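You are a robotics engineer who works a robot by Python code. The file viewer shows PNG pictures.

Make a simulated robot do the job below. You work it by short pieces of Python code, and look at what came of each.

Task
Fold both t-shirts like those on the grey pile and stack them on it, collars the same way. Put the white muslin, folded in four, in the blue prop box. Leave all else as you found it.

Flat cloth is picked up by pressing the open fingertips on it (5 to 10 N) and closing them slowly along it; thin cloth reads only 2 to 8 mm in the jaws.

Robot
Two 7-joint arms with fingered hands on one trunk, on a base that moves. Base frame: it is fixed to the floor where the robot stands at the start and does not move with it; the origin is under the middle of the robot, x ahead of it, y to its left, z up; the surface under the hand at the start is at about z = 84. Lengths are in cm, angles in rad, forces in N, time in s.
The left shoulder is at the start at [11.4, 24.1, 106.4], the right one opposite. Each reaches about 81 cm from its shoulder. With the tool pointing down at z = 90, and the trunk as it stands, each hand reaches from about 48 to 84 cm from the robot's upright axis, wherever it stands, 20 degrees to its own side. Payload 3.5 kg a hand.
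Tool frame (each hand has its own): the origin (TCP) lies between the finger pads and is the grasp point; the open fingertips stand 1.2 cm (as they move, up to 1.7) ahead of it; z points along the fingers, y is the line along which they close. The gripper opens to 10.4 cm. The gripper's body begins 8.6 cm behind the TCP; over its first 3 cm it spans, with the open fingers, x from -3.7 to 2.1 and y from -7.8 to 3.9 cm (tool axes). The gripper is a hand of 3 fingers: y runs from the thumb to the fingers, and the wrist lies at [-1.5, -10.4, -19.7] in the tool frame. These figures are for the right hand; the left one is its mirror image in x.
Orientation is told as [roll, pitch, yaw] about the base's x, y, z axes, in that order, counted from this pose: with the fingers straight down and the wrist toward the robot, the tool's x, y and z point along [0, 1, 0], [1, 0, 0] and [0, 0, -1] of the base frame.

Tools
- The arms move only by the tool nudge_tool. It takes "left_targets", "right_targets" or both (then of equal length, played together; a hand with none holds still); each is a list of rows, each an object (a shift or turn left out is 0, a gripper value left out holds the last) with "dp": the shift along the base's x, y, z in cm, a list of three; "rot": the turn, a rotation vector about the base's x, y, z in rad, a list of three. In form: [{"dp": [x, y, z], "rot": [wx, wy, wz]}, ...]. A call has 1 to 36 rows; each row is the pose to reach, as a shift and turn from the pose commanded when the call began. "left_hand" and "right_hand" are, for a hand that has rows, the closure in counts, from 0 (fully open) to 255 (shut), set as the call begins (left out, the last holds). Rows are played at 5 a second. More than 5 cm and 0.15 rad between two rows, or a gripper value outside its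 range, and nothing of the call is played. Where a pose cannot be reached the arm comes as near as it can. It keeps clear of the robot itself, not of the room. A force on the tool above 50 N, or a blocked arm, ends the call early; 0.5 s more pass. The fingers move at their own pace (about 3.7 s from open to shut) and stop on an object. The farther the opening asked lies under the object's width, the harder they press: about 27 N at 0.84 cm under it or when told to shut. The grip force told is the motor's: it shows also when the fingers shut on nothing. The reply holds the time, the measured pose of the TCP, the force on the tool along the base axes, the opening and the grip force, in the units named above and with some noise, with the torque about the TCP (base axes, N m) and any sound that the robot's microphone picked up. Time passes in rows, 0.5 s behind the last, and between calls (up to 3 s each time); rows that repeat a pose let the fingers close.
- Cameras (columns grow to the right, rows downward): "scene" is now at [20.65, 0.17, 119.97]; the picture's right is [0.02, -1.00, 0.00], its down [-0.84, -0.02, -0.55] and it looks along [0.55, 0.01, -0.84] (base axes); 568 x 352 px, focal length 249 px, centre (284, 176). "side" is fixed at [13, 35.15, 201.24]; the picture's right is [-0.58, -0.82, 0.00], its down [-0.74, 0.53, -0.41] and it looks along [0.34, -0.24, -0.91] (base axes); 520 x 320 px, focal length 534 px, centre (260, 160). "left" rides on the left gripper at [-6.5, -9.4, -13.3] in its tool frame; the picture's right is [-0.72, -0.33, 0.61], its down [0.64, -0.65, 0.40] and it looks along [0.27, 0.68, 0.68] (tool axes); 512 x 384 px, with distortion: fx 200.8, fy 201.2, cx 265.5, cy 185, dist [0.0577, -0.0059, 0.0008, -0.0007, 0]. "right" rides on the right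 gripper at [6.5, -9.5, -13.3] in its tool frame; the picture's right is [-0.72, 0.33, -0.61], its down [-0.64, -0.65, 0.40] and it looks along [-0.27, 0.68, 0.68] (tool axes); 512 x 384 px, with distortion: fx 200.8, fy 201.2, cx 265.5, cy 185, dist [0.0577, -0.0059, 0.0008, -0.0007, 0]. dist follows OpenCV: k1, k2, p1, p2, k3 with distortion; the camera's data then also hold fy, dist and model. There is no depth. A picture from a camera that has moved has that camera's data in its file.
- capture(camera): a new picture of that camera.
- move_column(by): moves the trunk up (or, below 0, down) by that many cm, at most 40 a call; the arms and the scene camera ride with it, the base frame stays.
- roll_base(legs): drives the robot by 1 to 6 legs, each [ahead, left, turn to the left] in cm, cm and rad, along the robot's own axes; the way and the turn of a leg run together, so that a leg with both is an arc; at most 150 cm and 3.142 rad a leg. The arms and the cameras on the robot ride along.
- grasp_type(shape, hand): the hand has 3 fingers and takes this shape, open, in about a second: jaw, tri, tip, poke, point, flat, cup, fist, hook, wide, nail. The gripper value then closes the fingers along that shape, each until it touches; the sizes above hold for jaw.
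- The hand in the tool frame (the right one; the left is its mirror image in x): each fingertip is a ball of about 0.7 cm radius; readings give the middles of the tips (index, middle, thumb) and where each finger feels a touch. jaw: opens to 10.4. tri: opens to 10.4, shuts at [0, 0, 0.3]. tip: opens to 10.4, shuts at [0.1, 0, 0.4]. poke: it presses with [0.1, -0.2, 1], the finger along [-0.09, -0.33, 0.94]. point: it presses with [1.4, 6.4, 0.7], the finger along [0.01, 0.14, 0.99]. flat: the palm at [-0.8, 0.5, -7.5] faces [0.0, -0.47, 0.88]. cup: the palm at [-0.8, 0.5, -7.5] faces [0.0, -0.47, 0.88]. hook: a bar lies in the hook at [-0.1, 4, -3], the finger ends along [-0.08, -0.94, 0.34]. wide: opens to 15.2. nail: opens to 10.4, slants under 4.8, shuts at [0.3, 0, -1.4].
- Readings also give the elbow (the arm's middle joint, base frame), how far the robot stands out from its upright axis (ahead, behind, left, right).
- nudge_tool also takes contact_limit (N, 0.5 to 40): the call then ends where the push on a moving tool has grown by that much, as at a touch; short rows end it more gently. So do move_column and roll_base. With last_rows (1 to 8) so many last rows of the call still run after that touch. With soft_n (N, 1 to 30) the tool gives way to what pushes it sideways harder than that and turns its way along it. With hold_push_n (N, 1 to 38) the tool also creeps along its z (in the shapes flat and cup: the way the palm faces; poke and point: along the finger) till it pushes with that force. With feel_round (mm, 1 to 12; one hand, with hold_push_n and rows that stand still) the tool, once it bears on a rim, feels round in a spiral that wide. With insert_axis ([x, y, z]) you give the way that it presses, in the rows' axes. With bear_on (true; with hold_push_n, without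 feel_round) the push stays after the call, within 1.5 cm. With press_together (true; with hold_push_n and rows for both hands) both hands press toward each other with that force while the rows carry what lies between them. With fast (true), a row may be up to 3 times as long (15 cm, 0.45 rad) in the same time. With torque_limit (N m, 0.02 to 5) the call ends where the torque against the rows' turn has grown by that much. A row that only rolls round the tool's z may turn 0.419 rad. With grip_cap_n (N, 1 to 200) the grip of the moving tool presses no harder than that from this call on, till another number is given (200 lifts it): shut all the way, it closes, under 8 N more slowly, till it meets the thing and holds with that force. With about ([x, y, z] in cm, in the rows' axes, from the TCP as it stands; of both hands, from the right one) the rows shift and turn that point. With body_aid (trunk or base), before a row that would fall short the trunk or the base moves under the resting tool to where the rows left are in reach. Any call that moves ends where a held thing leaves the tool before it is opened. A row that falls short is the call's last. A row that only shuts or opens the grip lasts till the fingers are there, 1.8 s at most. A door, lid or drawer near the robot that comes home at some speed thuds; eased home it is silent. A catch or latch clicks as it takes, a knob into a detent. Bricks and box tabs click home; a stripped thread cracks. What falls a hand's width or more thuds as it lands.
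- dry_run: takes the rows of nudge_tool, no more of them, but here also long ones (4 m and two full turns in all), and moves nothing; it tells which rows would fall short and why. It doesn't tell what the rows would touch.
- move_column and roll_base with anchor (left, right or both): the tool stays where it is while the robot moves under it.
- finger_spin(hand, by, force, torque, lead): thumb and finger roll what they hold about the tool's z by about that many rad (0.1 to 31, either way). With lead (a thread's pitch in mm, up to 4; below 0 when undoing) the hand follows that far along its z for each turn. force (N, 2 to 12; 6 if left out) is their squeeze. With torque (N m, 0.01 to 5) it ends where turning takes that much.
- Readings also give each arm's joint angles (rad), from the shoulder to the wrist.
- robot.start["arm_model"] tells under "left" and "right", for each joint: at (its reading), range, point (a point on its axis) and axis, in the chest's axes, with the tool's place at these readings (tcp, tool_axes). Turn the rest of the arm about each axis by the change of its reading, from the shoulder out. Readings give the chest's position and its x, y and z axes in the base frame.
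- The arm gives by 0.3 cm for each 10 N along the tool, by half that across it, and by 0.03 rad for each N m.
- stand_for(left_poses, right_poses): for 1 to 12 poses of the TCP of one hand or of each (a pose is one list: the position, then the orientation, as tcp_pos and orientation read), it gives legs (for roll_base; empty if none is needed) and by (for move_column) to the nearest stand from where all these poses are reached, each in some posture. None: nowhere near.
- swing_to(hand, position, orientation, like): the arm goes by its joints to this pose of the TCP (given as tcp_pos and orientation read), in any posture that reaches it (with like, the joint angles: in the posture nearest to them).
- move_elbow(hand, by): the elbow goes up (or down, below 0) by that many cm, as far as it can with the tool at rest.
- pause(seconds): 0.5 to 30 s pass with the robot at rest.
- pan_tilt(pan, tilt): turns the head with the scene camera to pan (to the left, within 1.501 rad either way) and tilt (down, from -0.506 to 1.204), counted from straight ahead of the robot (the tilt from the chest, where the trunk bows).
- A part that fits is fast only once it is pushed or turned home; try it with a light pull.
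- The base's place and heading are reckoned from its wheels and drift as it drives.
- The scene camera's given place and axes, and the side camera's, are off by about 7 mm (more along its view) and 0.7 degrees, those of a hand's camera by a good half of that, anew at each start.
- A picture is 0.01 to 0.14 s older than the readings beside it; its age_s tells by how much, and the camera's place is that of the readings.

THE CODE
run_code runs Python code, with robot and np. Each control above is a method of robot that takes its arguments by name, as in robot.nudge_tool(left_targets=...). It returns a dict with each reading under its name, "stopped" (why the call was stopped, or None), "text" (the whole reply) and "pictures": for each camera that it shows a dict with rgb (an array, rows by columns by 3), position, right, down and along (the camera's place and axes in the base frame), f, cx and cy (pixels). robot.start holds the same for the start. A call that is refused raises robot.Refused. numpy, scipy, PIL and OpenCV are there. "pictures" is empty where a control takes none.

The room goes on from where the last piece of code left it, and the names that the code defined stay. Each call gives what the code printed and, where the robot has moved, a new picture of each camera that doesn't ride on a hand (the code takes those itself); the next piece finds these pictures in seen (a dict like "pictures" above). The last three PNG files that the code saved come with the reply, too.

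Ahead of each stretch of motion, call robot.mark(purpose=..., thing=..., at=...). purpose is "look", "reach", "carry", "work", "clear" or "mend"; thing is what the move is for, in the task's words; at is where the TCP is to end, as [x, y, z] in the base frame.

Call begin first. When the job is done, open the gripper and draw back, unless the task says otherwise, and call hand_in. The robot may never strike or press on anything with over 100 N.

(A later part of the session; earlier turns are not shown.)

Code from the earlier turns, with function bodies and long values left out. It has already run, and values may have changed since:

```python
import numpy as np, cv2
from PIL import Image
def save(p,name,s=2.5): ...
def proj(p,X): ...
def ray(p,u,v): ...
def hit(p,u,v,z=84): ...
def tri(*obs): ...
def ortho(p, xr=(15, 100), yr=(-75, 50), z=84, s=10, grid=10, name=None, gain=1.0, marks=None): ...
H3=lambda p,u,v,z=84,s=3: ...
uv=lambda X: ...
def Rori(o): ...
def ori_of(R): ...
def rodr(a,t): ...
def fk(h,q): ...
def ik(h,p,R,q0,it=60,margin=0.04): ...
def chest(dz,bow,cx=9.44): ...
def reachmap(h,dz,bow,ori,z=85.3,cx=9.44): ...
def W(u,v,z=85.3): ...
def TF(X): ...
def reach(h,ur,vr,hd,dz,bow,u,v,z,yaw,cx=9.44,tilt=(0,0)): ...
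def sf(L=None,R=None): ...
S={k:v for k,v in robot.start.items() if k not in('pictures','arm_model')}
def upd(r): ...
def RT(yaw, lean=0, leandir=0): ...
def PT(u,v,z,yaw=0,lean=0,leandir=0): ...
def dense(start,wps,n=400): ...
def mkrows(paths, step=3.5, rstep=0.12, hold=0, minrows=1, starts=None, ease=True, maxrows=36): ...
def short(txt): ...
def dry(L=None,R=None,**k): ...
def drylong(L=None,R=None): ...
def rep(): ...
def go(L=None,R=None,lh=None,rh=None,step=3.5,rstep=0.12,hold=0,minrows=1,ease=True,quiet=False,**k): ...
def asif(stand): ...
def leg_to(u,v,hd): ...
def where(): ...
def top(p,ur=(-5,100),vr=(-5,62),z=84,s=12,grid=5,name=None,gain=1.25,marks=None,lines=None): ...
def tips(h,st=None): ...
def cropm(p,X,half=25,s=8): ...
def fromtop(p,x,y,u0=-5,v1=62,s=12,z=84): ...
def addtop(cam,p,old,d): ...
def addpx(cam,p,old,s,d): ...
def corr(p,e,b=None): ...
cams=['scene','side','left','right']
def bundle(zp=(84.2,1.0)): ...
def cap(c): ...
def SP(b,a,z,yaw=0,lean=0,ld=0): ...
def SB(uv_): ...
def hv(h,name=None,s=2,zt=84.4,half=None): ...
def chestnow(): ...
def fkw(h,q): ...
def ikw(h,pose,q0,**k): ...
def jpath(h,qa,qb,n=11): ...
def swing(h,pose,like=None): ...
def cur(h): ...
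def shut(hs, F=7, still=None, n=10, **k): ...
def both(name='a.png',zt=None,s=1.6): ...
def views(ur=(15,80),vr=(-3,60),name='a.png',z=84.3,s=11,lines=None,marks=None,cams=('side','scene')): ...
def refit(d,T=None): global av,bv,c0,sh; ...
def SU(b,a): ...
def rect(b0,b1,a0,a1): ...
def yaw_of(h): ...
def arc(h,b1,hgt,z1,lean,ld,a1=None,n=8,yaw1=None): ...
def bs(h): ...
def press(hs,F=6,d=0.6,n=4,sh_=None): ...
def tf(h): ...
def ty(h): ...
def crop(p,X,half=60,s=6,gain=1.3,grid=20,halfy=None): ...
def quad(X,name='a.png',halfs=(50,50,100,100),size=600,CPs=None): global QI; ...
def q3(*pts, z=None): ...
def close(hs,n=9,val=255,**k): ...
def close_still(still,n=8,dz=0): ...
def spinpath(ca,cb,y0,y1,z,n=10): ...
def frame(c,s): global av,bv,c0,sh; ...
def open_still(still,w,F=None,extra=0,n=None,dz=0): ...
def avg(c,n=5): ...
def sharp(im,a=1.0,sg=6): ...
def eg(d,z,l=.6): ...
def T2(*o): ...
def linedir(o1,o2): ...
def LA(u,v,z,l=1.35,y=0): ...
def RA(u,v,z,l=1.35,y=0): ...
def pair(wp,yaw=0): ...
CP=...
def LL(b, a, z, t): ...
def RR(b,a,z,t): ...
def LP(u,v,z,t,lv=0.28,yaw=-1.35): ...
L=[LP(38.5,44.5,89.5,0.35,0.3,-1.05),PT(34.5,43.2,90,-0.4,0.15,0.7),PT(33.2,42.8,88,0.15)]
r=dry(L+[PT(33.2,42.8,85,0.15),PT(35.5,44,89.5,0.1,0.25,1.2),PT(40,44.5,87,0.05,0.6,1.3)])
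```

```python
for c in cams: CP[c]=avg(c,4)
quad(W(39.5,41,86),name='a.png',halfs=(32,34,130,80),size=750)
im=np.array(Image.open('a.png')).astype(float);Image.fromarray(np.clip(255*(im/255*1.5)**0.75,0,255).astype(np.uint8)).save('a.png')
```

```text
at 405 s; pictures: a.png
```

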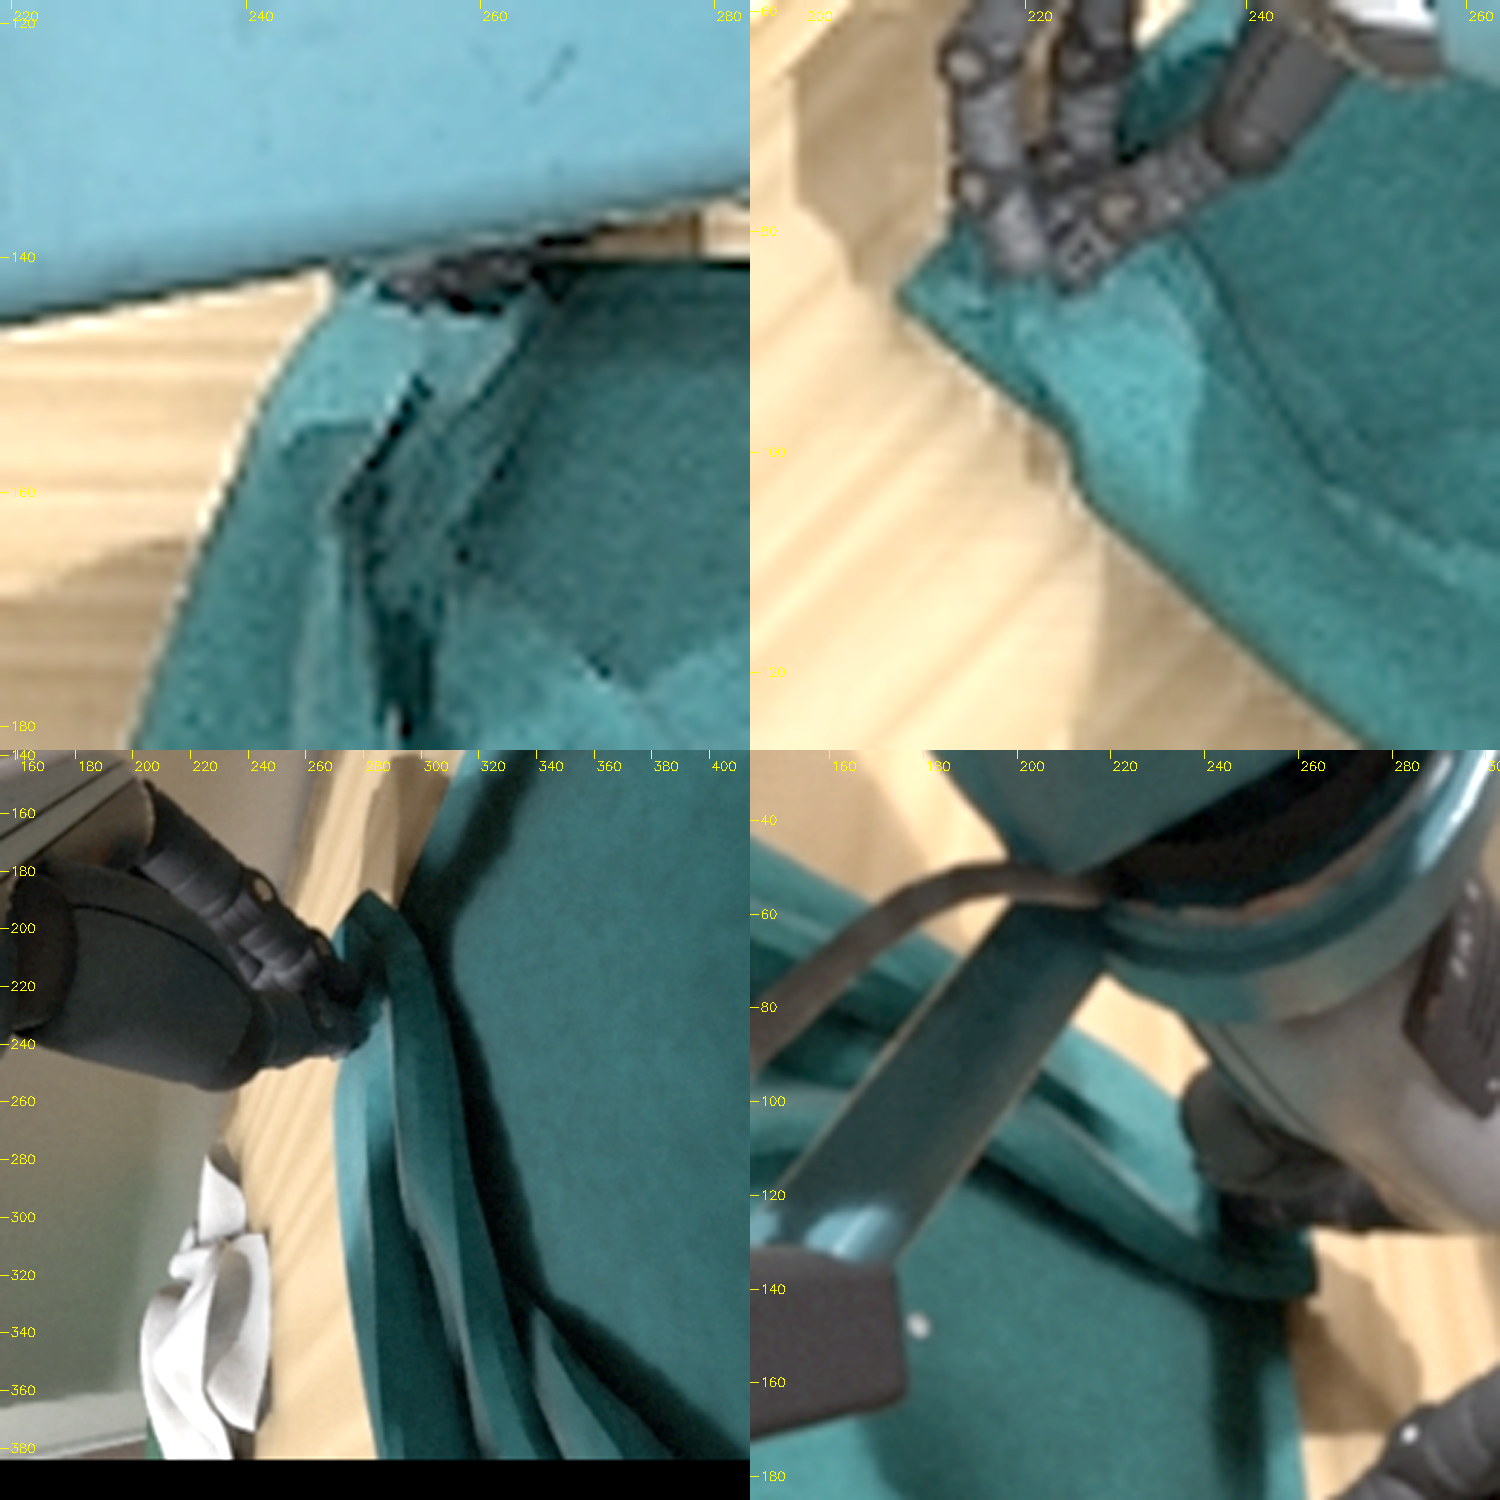

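```python
robot.mark(purpose='mend',thing='teal t-shirt, left hem corner',at=[float(x) for x in W(33.3,42.8,86.5)])
L=[PT(39,44,89.8,0.05,0.45,1.3),PT(36,43.5,90.3,0.1,0.25,1.3),PT(33.5,43,87.3,0.15,0.0,1.3)]
R=[PT(57.2,41.7,90,0.75),PT(57.0,42.2,89,0.35),PT(56.8,42.5,87.3,0.0)]
r=dry(L,R)
go(L,R,rh=190,step=1.8)
views(ur=(25,65),vr=(-2,55),name='a.png',s=16,lines=[rect(-8.8,8.8,0,43)])
both('b.png',zt=84.4)
```

```text
11 rows: every row is in reach
left uvz [33.5 43.  87.2] rpy [ 0.   -0.    0.15] F [1.0, -0.3, 0.7] w 0.0 gF 26.9 q [ 1.75  0.41 -1.63  1.22  0.99 -1.15  1.1 ] elb [ 16.  11. 109.]
right uvz [56.8 42.5 87.3] rpy [0. 0. 0.] F [-1.0, -0.6, 0.3] w 2.83 gF 0.0 q [ 1.88  0.24 -1.86  1.15  1.18 -1.    1.1 ] elb [ 78.  12. 112.]
t 407.7 stopped None
  > left joints allow a turn about the tool's z of: [1.222, -0.873]
  > right joints allow a turn about the tool's z of: [0.873, -1.047]
at 408 s; pictures: scene, side, a.png, b.png
```

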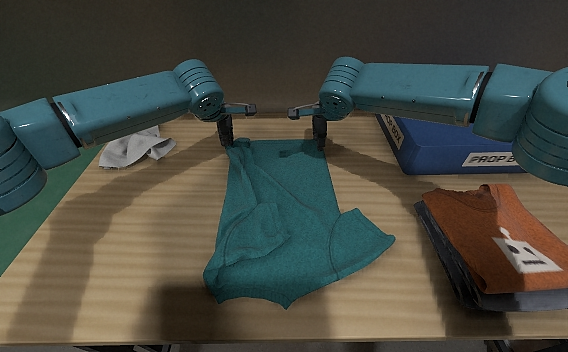

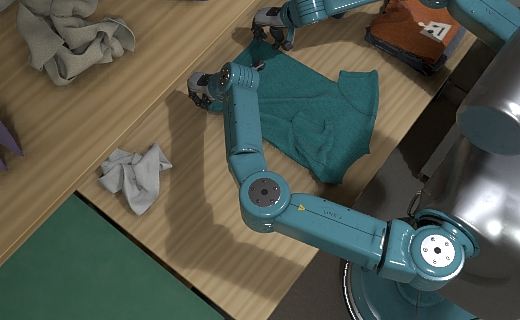

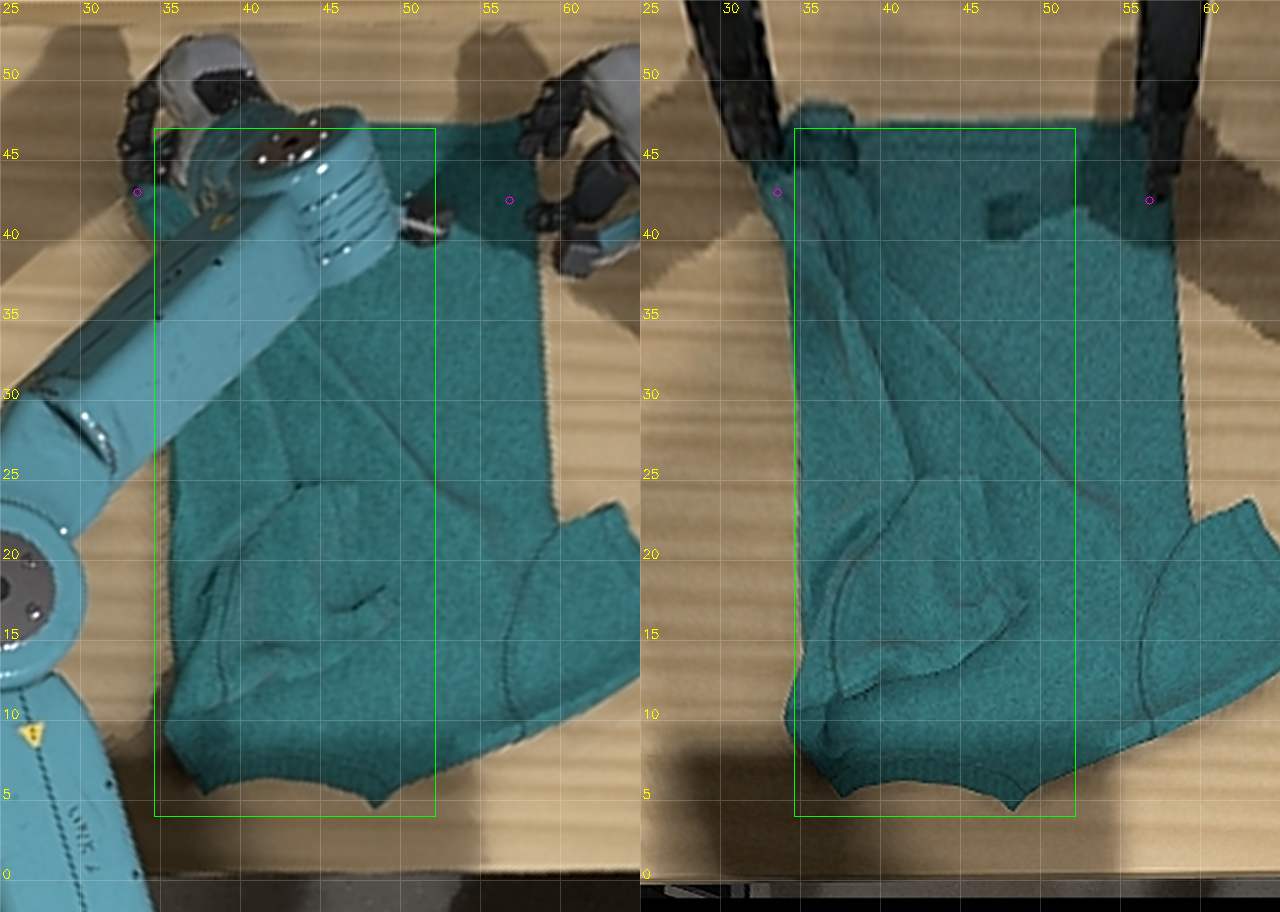

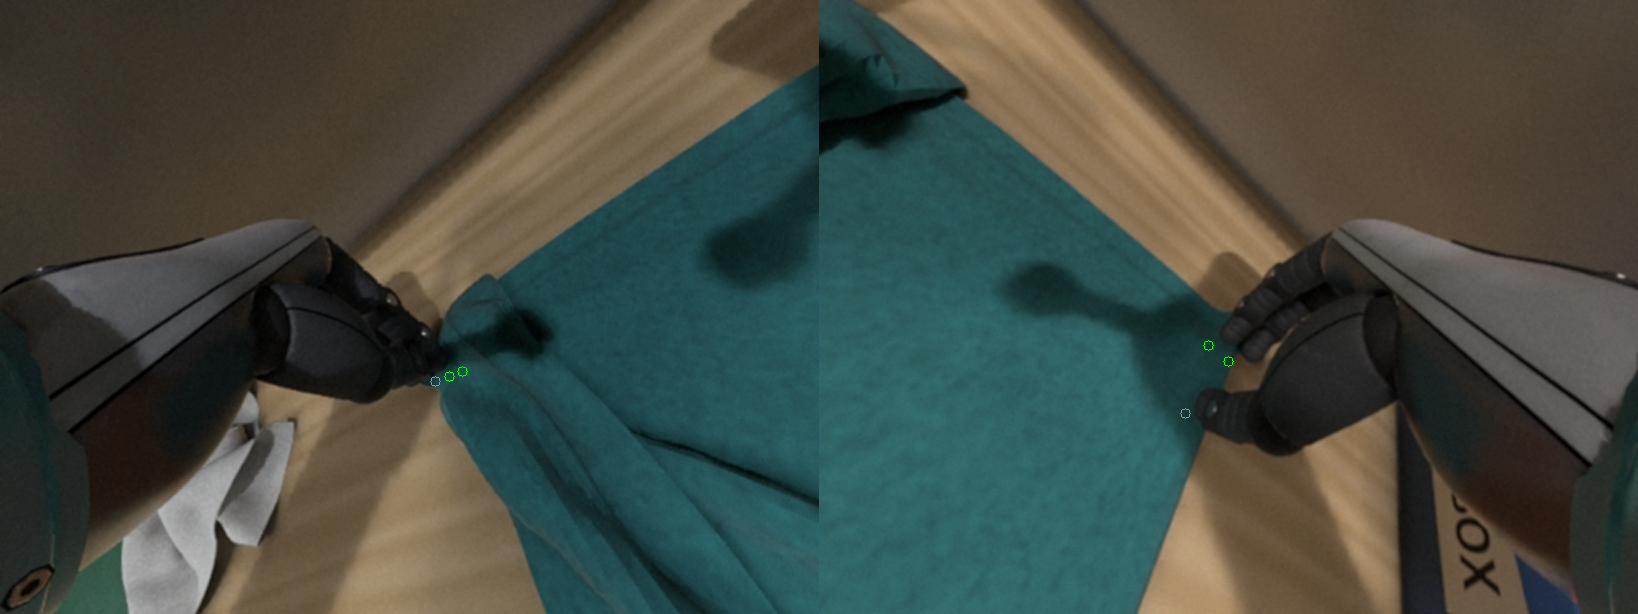

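```python
press(['right'],F=6,d=1.9,n=4)
go([PT(29.5,42.5,86.8,0.15)],step=0.8,contact_limit=4)
views(ur=(25,65),vr=(-2,55),name='a.png',s=16,lines=[rect(-8.8,8.8,0,43)])
both('b.png')
```

```text
left uvz [29.5 42.6 86.8] rpy [ 0.   -0.    0.15] F [0.6, -1.7, 0.5] w 0.0 gF 27.4 q [ 1.74  0.51 -1.64  1.27  1.   -1.11  1.07] elb [ 13.  10. 109.]
right uvz [56.8 42.6 85. ] rpy [ 0.   -0.    0.01] F [0.3, 1.1, 6.4] w 2.02 gF 0.4 q [ 1.83  0.24 -1.86  1.13  1.14 -0.97  1.12] elb [ 77.  12. 111.]
t 411.5 stopped None
  > left joints allow a turn about the tool's z of: [1.222, -1.047]
at 412 s; pictures: scene, side, a.png, b.png
```

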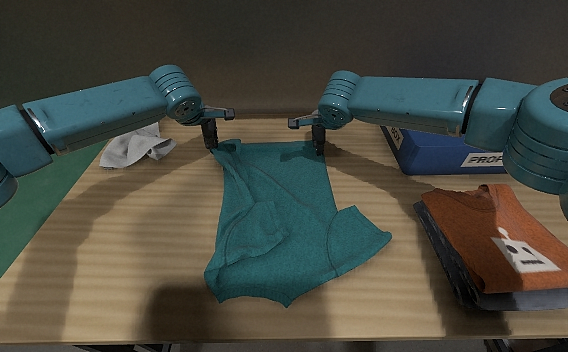

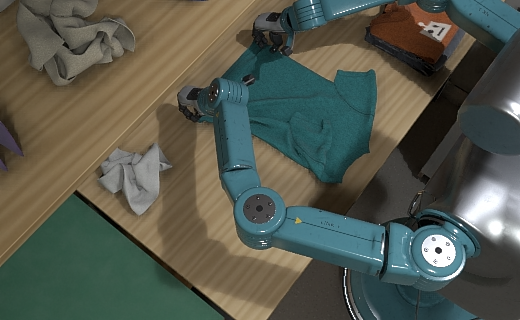

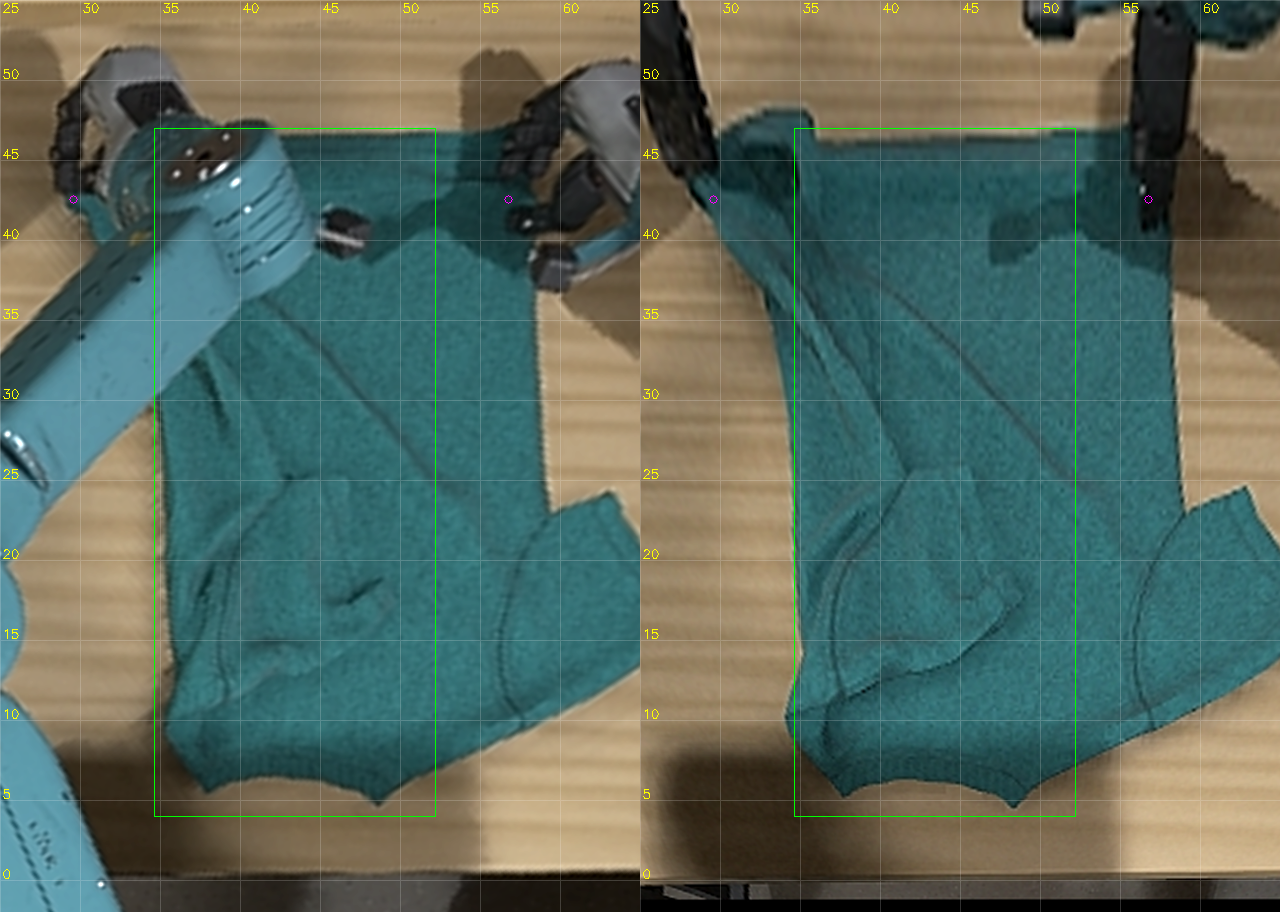

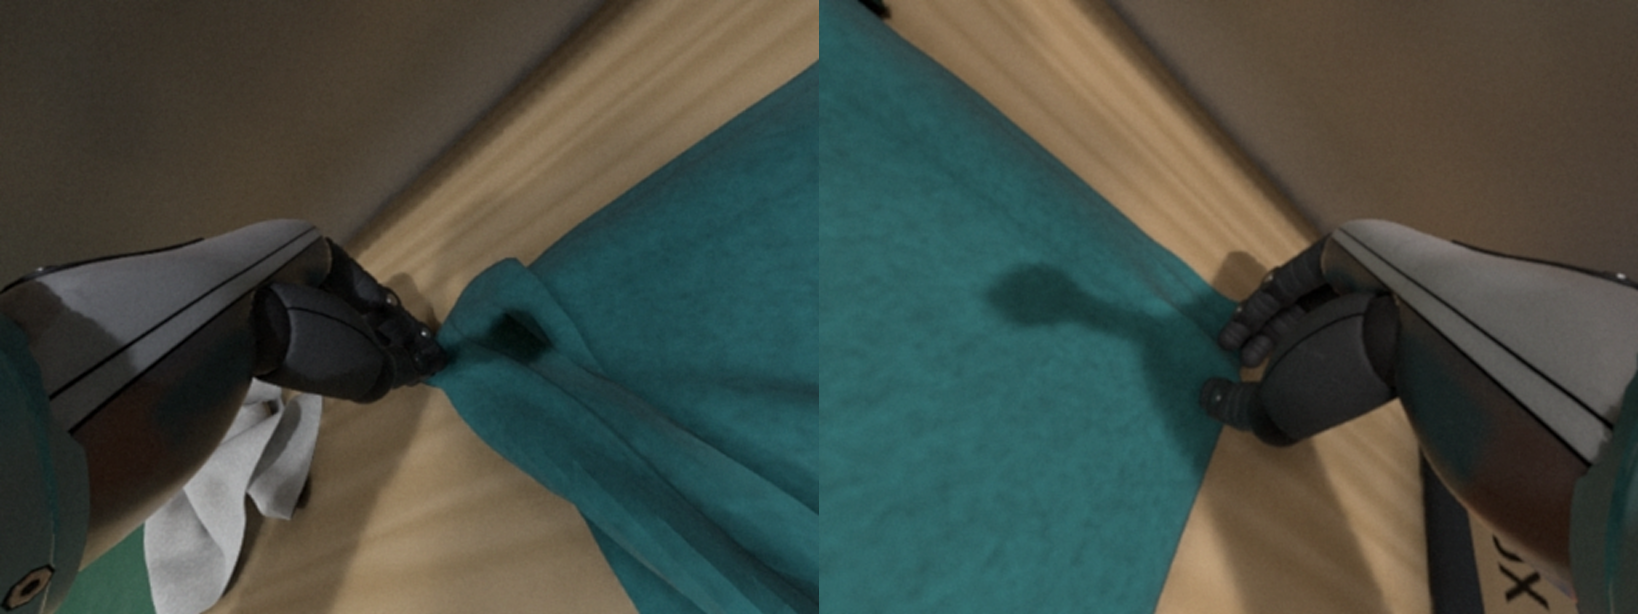

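```python
go([PT(32.6,42.8,86.0,0.15)],step=1.0,quiet=True)
go([PT(32.4,42.8,86.0,0.15),PT(31.0,42.6,89.5,0.0)],lh=190,minrows=8,step=0.8)
for c in cams: CP[c]=avg(c,3)
quad(W(35,43,85.5),name='a.png',halfs=(32,34,100,90),size=750)
im=np.array(Image.open('a.png')).astype(float);Image.fromarray(np.clip(255*(im/255*1.5)**0.85,0,255).astype(np.uint8)).save('a.png')
Image.fromarray(np.hstack([top(CP[c],ur=(27,44),vr=(32,51),z=85.0,s=36,grid=1,gain=1.9) for c in ('left','scene')])).save('b.png')
```

```text
left uvz [31.1 42.6 89.4] rpy [-0.    0.01 -0.  ] F [0.4, -0.1, -0.1] w 2.58 gF 0.0 q [ 1.79  0.51 -1.61  1.26  1.11 -1.08  0.88] elb [ 13.  10. 110.]
right uvz [56.8 42.6 85. ] rpy [ 0.   -0.    0.01] F [0.1, 1.1, 6.7] w 2.02 gF 0.6 q [ 1.83  0.24 -1.86  1.13  1.14 -0.97  1.12] elb [ 77.  12. 111.]
t 415.6 stopped None
  > left joints allow a turn about the tool's z of: [1.047, -1.222]
at 416 s; pictures: scene, side, a.png, b.png
```

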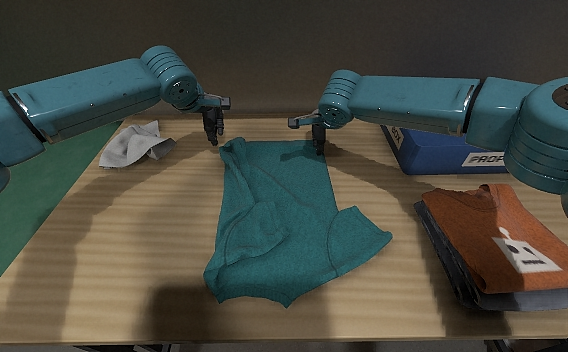

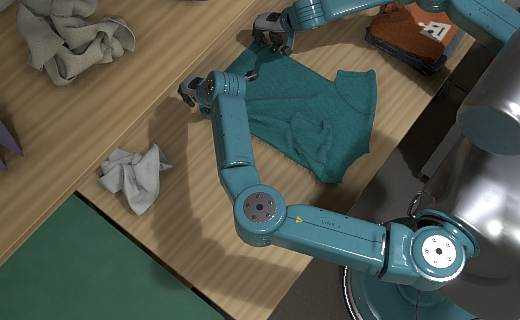

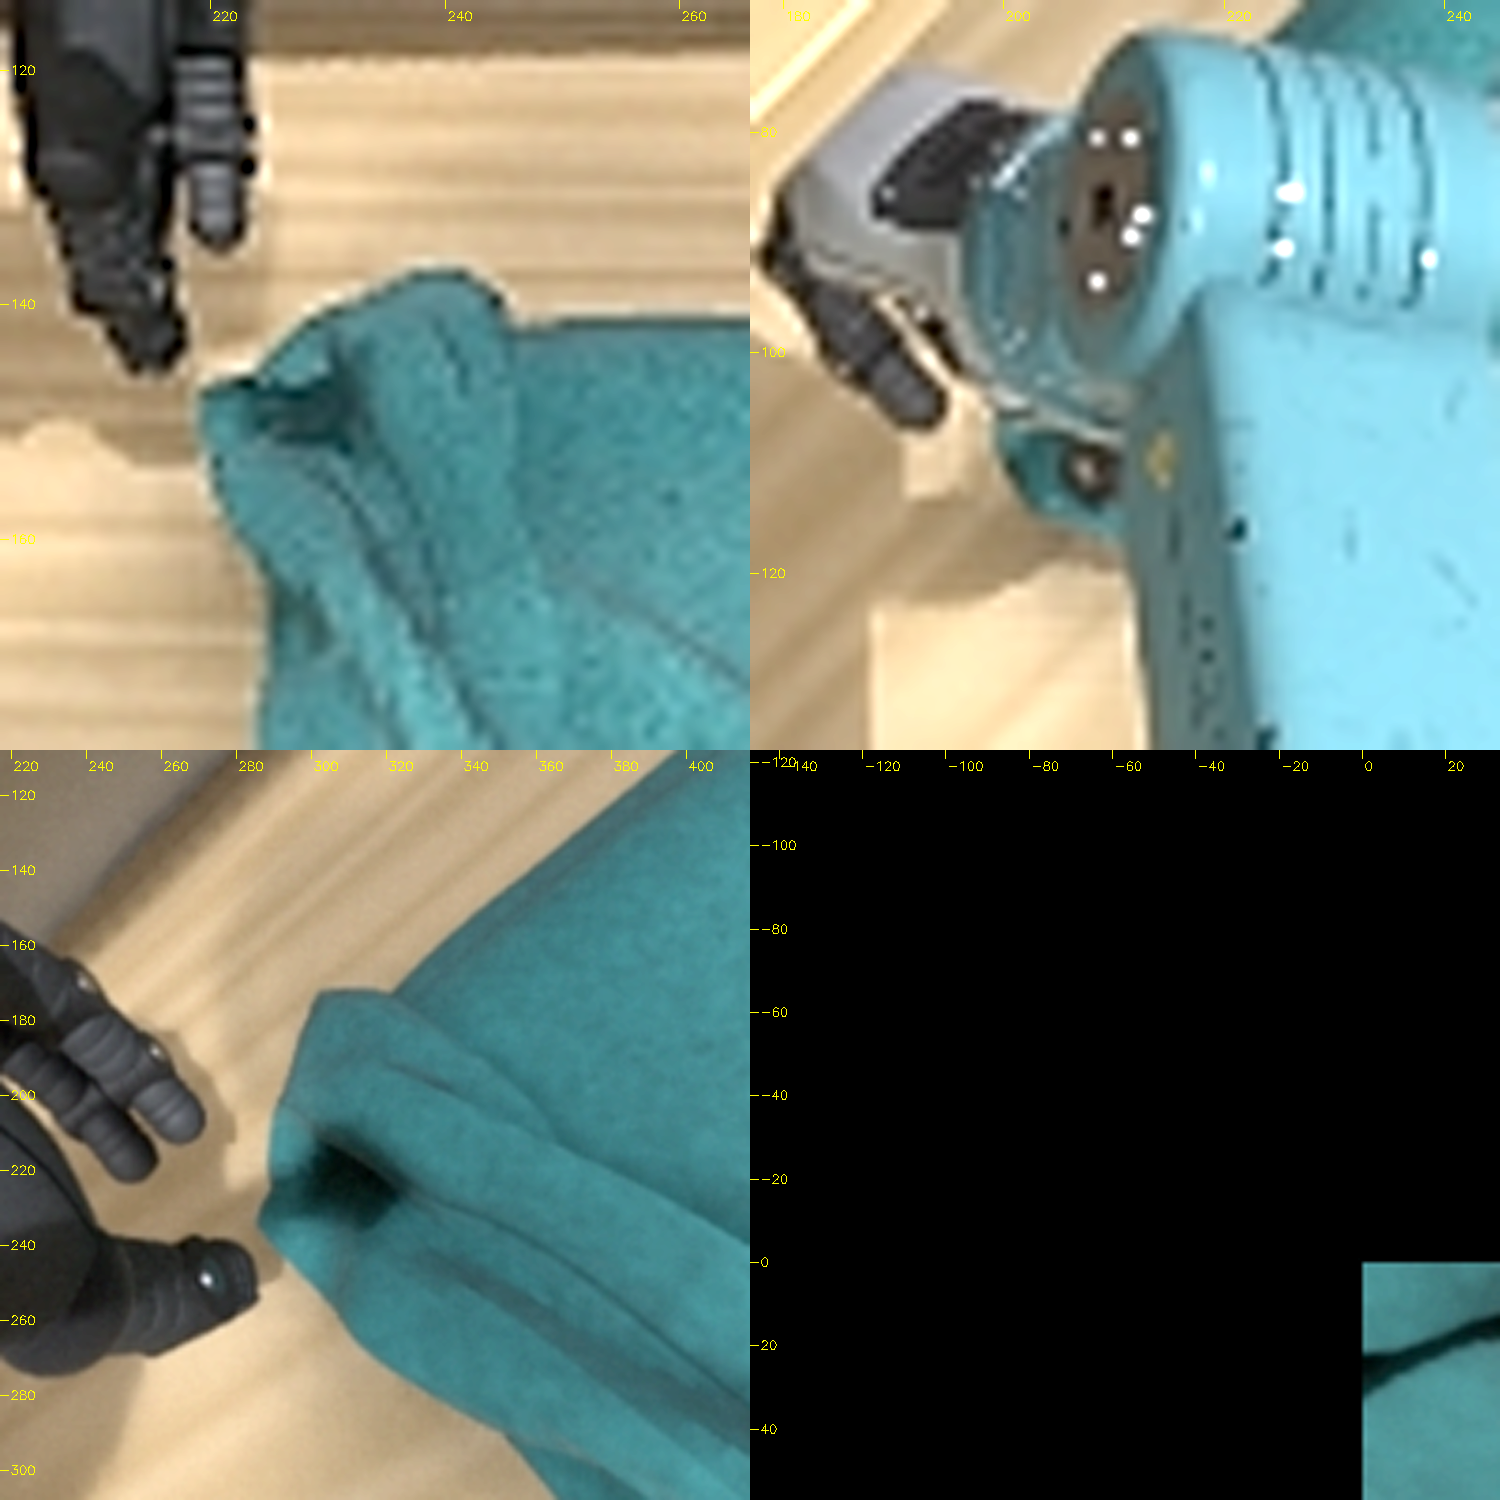

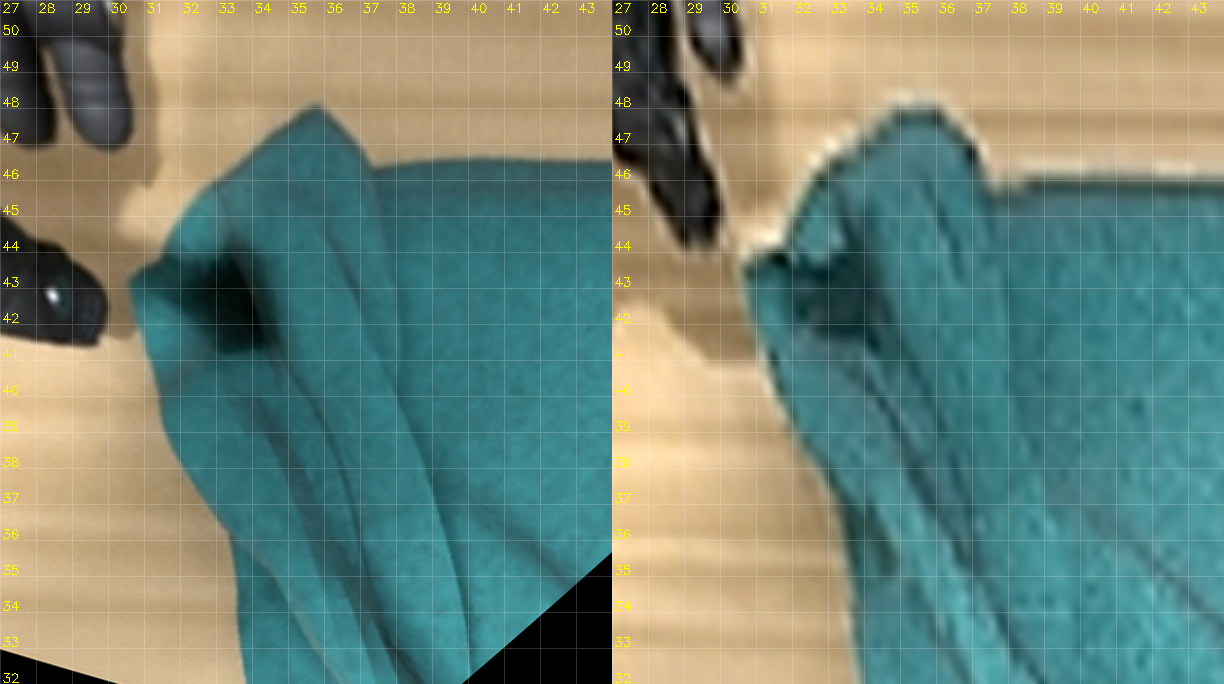

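```python
print(q3((205,388),(260,1220)))
go([PT(30.75,40.5,87.0,0.0)],step=1.5,quiet=True)
print([TF(t).round(1) for t in tips('left')])
press(['left'],F=4,d=1.5,n=3)
print([TF(t).round(1) for t in tips('left')],S['left_force'])
zl=tf('left')[2]
go([PT(27.2,41.5,zl,0.0)],step=0.8,hold_push_n=4)
views(ur=(20,65),vr=(-2,55),name='a.png',s=16,lines=[rect(-8.8,8.8,0,43)])
both('b.png')
```

```text
(array([31. , 42.8, 85.7]), array([0.02, 0.02]))
[array([31.4, 42.4, 86.6]), array([29.6, 42.5, 86.6]), array([30.8, 38.2, 86.7])]
[array([31.4, 42.5, 85. ]), array([29.7, 42.6, 85. ]), array([30.8, 38.3, 85.1])] [0.4, -0.4, 5.1]
left uvz [27.2 41.4 85.3] rpy [-0. -0. -0.] F [1.2, -1.3, 2.4] w 2.6 gF 0.1 q [ 1.7   0.62 -1.61  1.34  1.03 -1.    0.89] elb [ 10.   8. 108.]
right uvz [56.8 42.5 85. ] rpy [ 0.   -0.    0.01] F [0.0, 0.5, 6.6] w 2.02 gF 0.9 q [ 1.83  0.24 -1.86  1.13  1.14 -0.97  1.12] elb [ 77.  12. 111.]
t 420.2 stopped None
  > left_touch: [[-1.01, 2.16, 1.24], -, [-0.41, -2.49, 1.24]]
  > left joints allow a turn about the tool's z of: [1.222, -1.396]
at 420 s; pictures: scene, side, a.png, b.png
```

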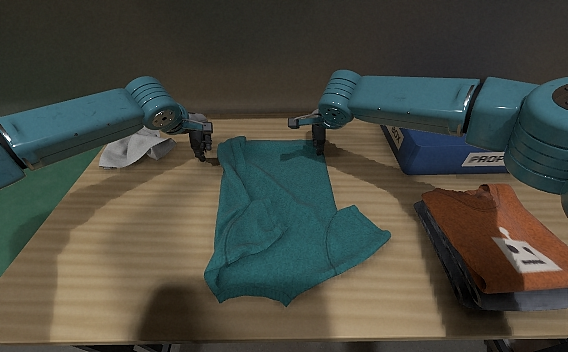

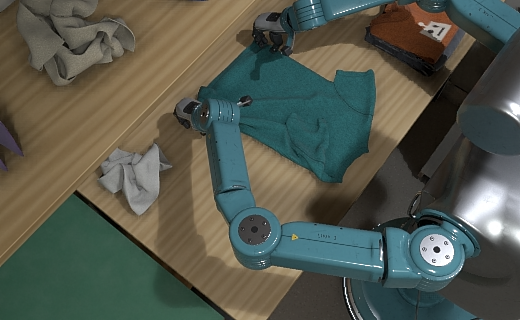

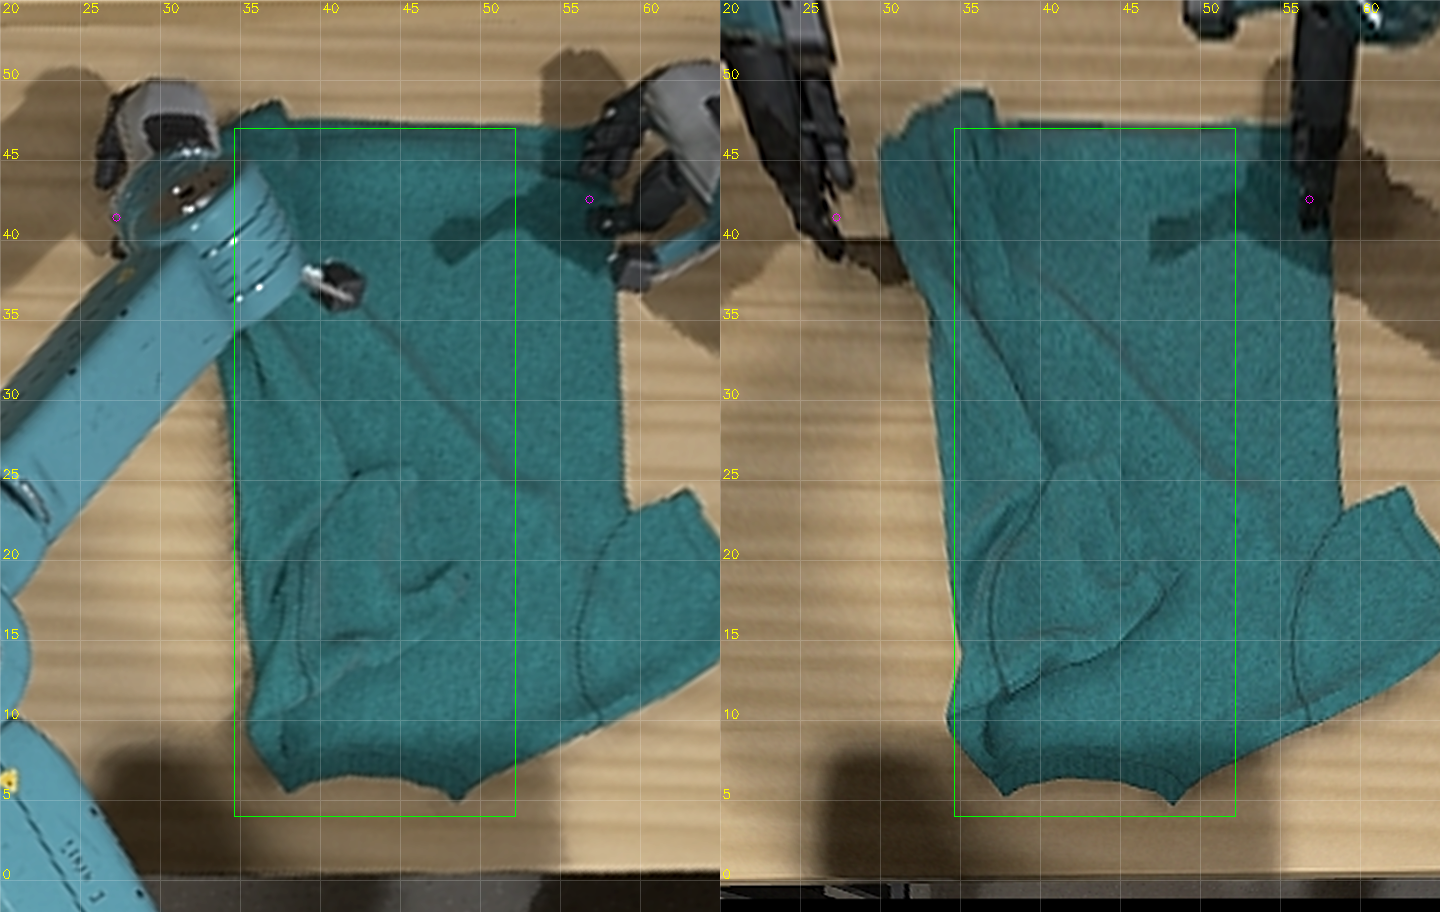

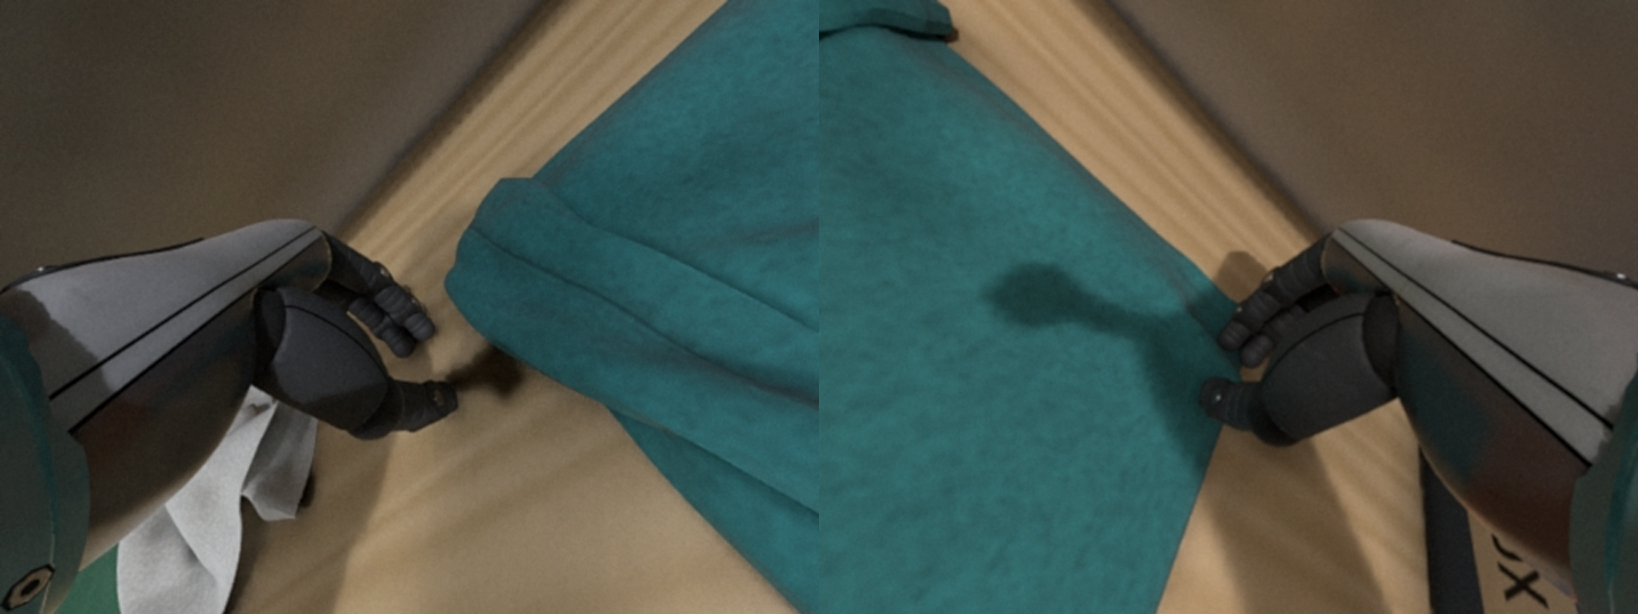

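```python
for c in cams: CP[c]=avg(c,3)
Image.fromarray(np.hstack([top(CP[c],ur=(26,44),vr=(30,51),z=85.3,s=36,grid=1,gain=1.9) for c in ('left','scene')])).save('b.png')
ims=[]
for c,hf in (('left',110),('scene',40)):
    im,info=crop(CP[c],W(34,40,85.5),hf,400/hf);ims.append(np.clip(im[:790,:790]*1.8,0,255).astype(np.uint8))
Image.fromarray(np.hstack(ims)).save('a.png')
```

```text
at 420 s; pictures: b.png, a.png
```

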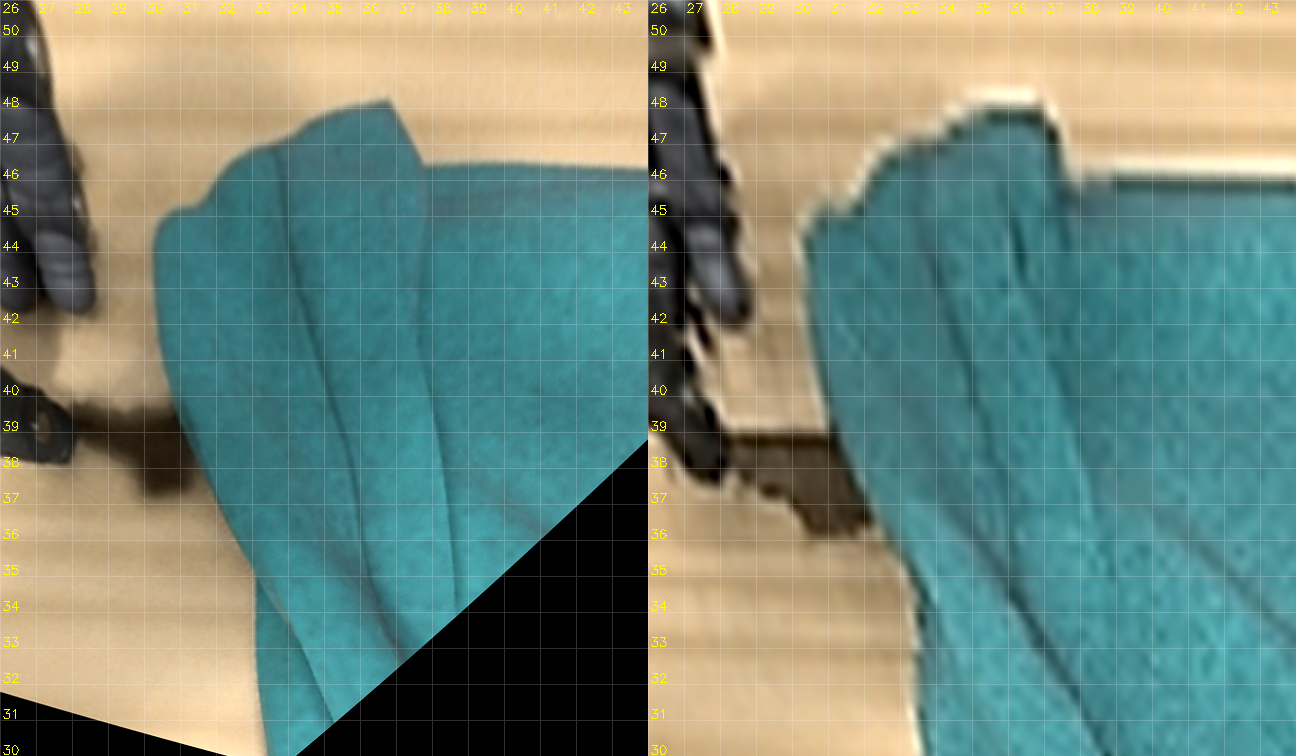

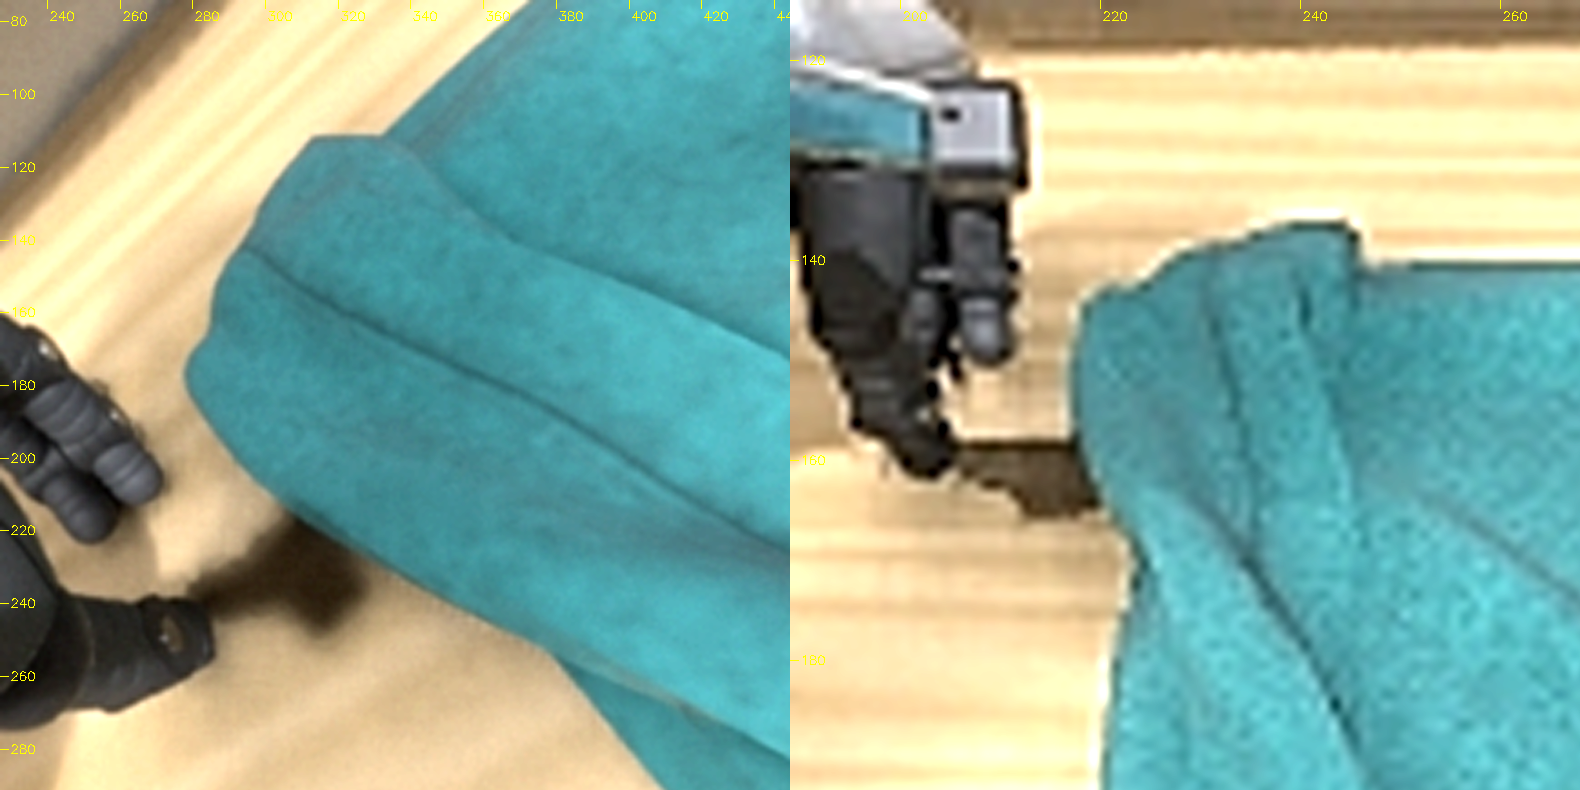

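```python
robot.mark(purpose='mend',thing='teal t-shirt, smooth the left flap',at=[float(x) for x in W(41,43,86.4)])
L=[PT(28.3,42.3,86.3,0,0.1,1.4),PT(32,42.8,86.4,0,0.15,1.4),PT(36,43,86.45,0,0.2,1.4)]
r=dry(L+[PT(41,43,86.4,0,0.2,1.4)])
go(L,step=0.8,contact_limit=4)
views(ur=(20,65),vr=(-2,55),name='a.png',s=16,lines=[rect(-8.8,8.8,0,43)])
both('b.png')
```

```text
6 rows: every row is in reach
left uvz [35.9 43.  86.4] rpy [ 0.2  -0.03  0.  ] F [-0.1, 0.2, 0.1] w 2.73 gF 0.1 q [ 1.75  0.29 -1.68  1.15  0.92 -1.19  0.98] elb [ 19.  12. 109.]
right uvz [56.8 42.5 85. ] rpy [ 0.   -0.    0.01] F [0.5, 0.5, 6.8] w 2.02 gF 0.6 q [ 1.83  0.24 -1.86  1.13  1.14 -0.97  1.12] elb [ 77.  12. 111.]
t 424.4 stopped None
  > left joints allow a turn about the tool's z of: [1.047, -0.873]
at 425 s; pictures: scene, side, a.png, b.png
```

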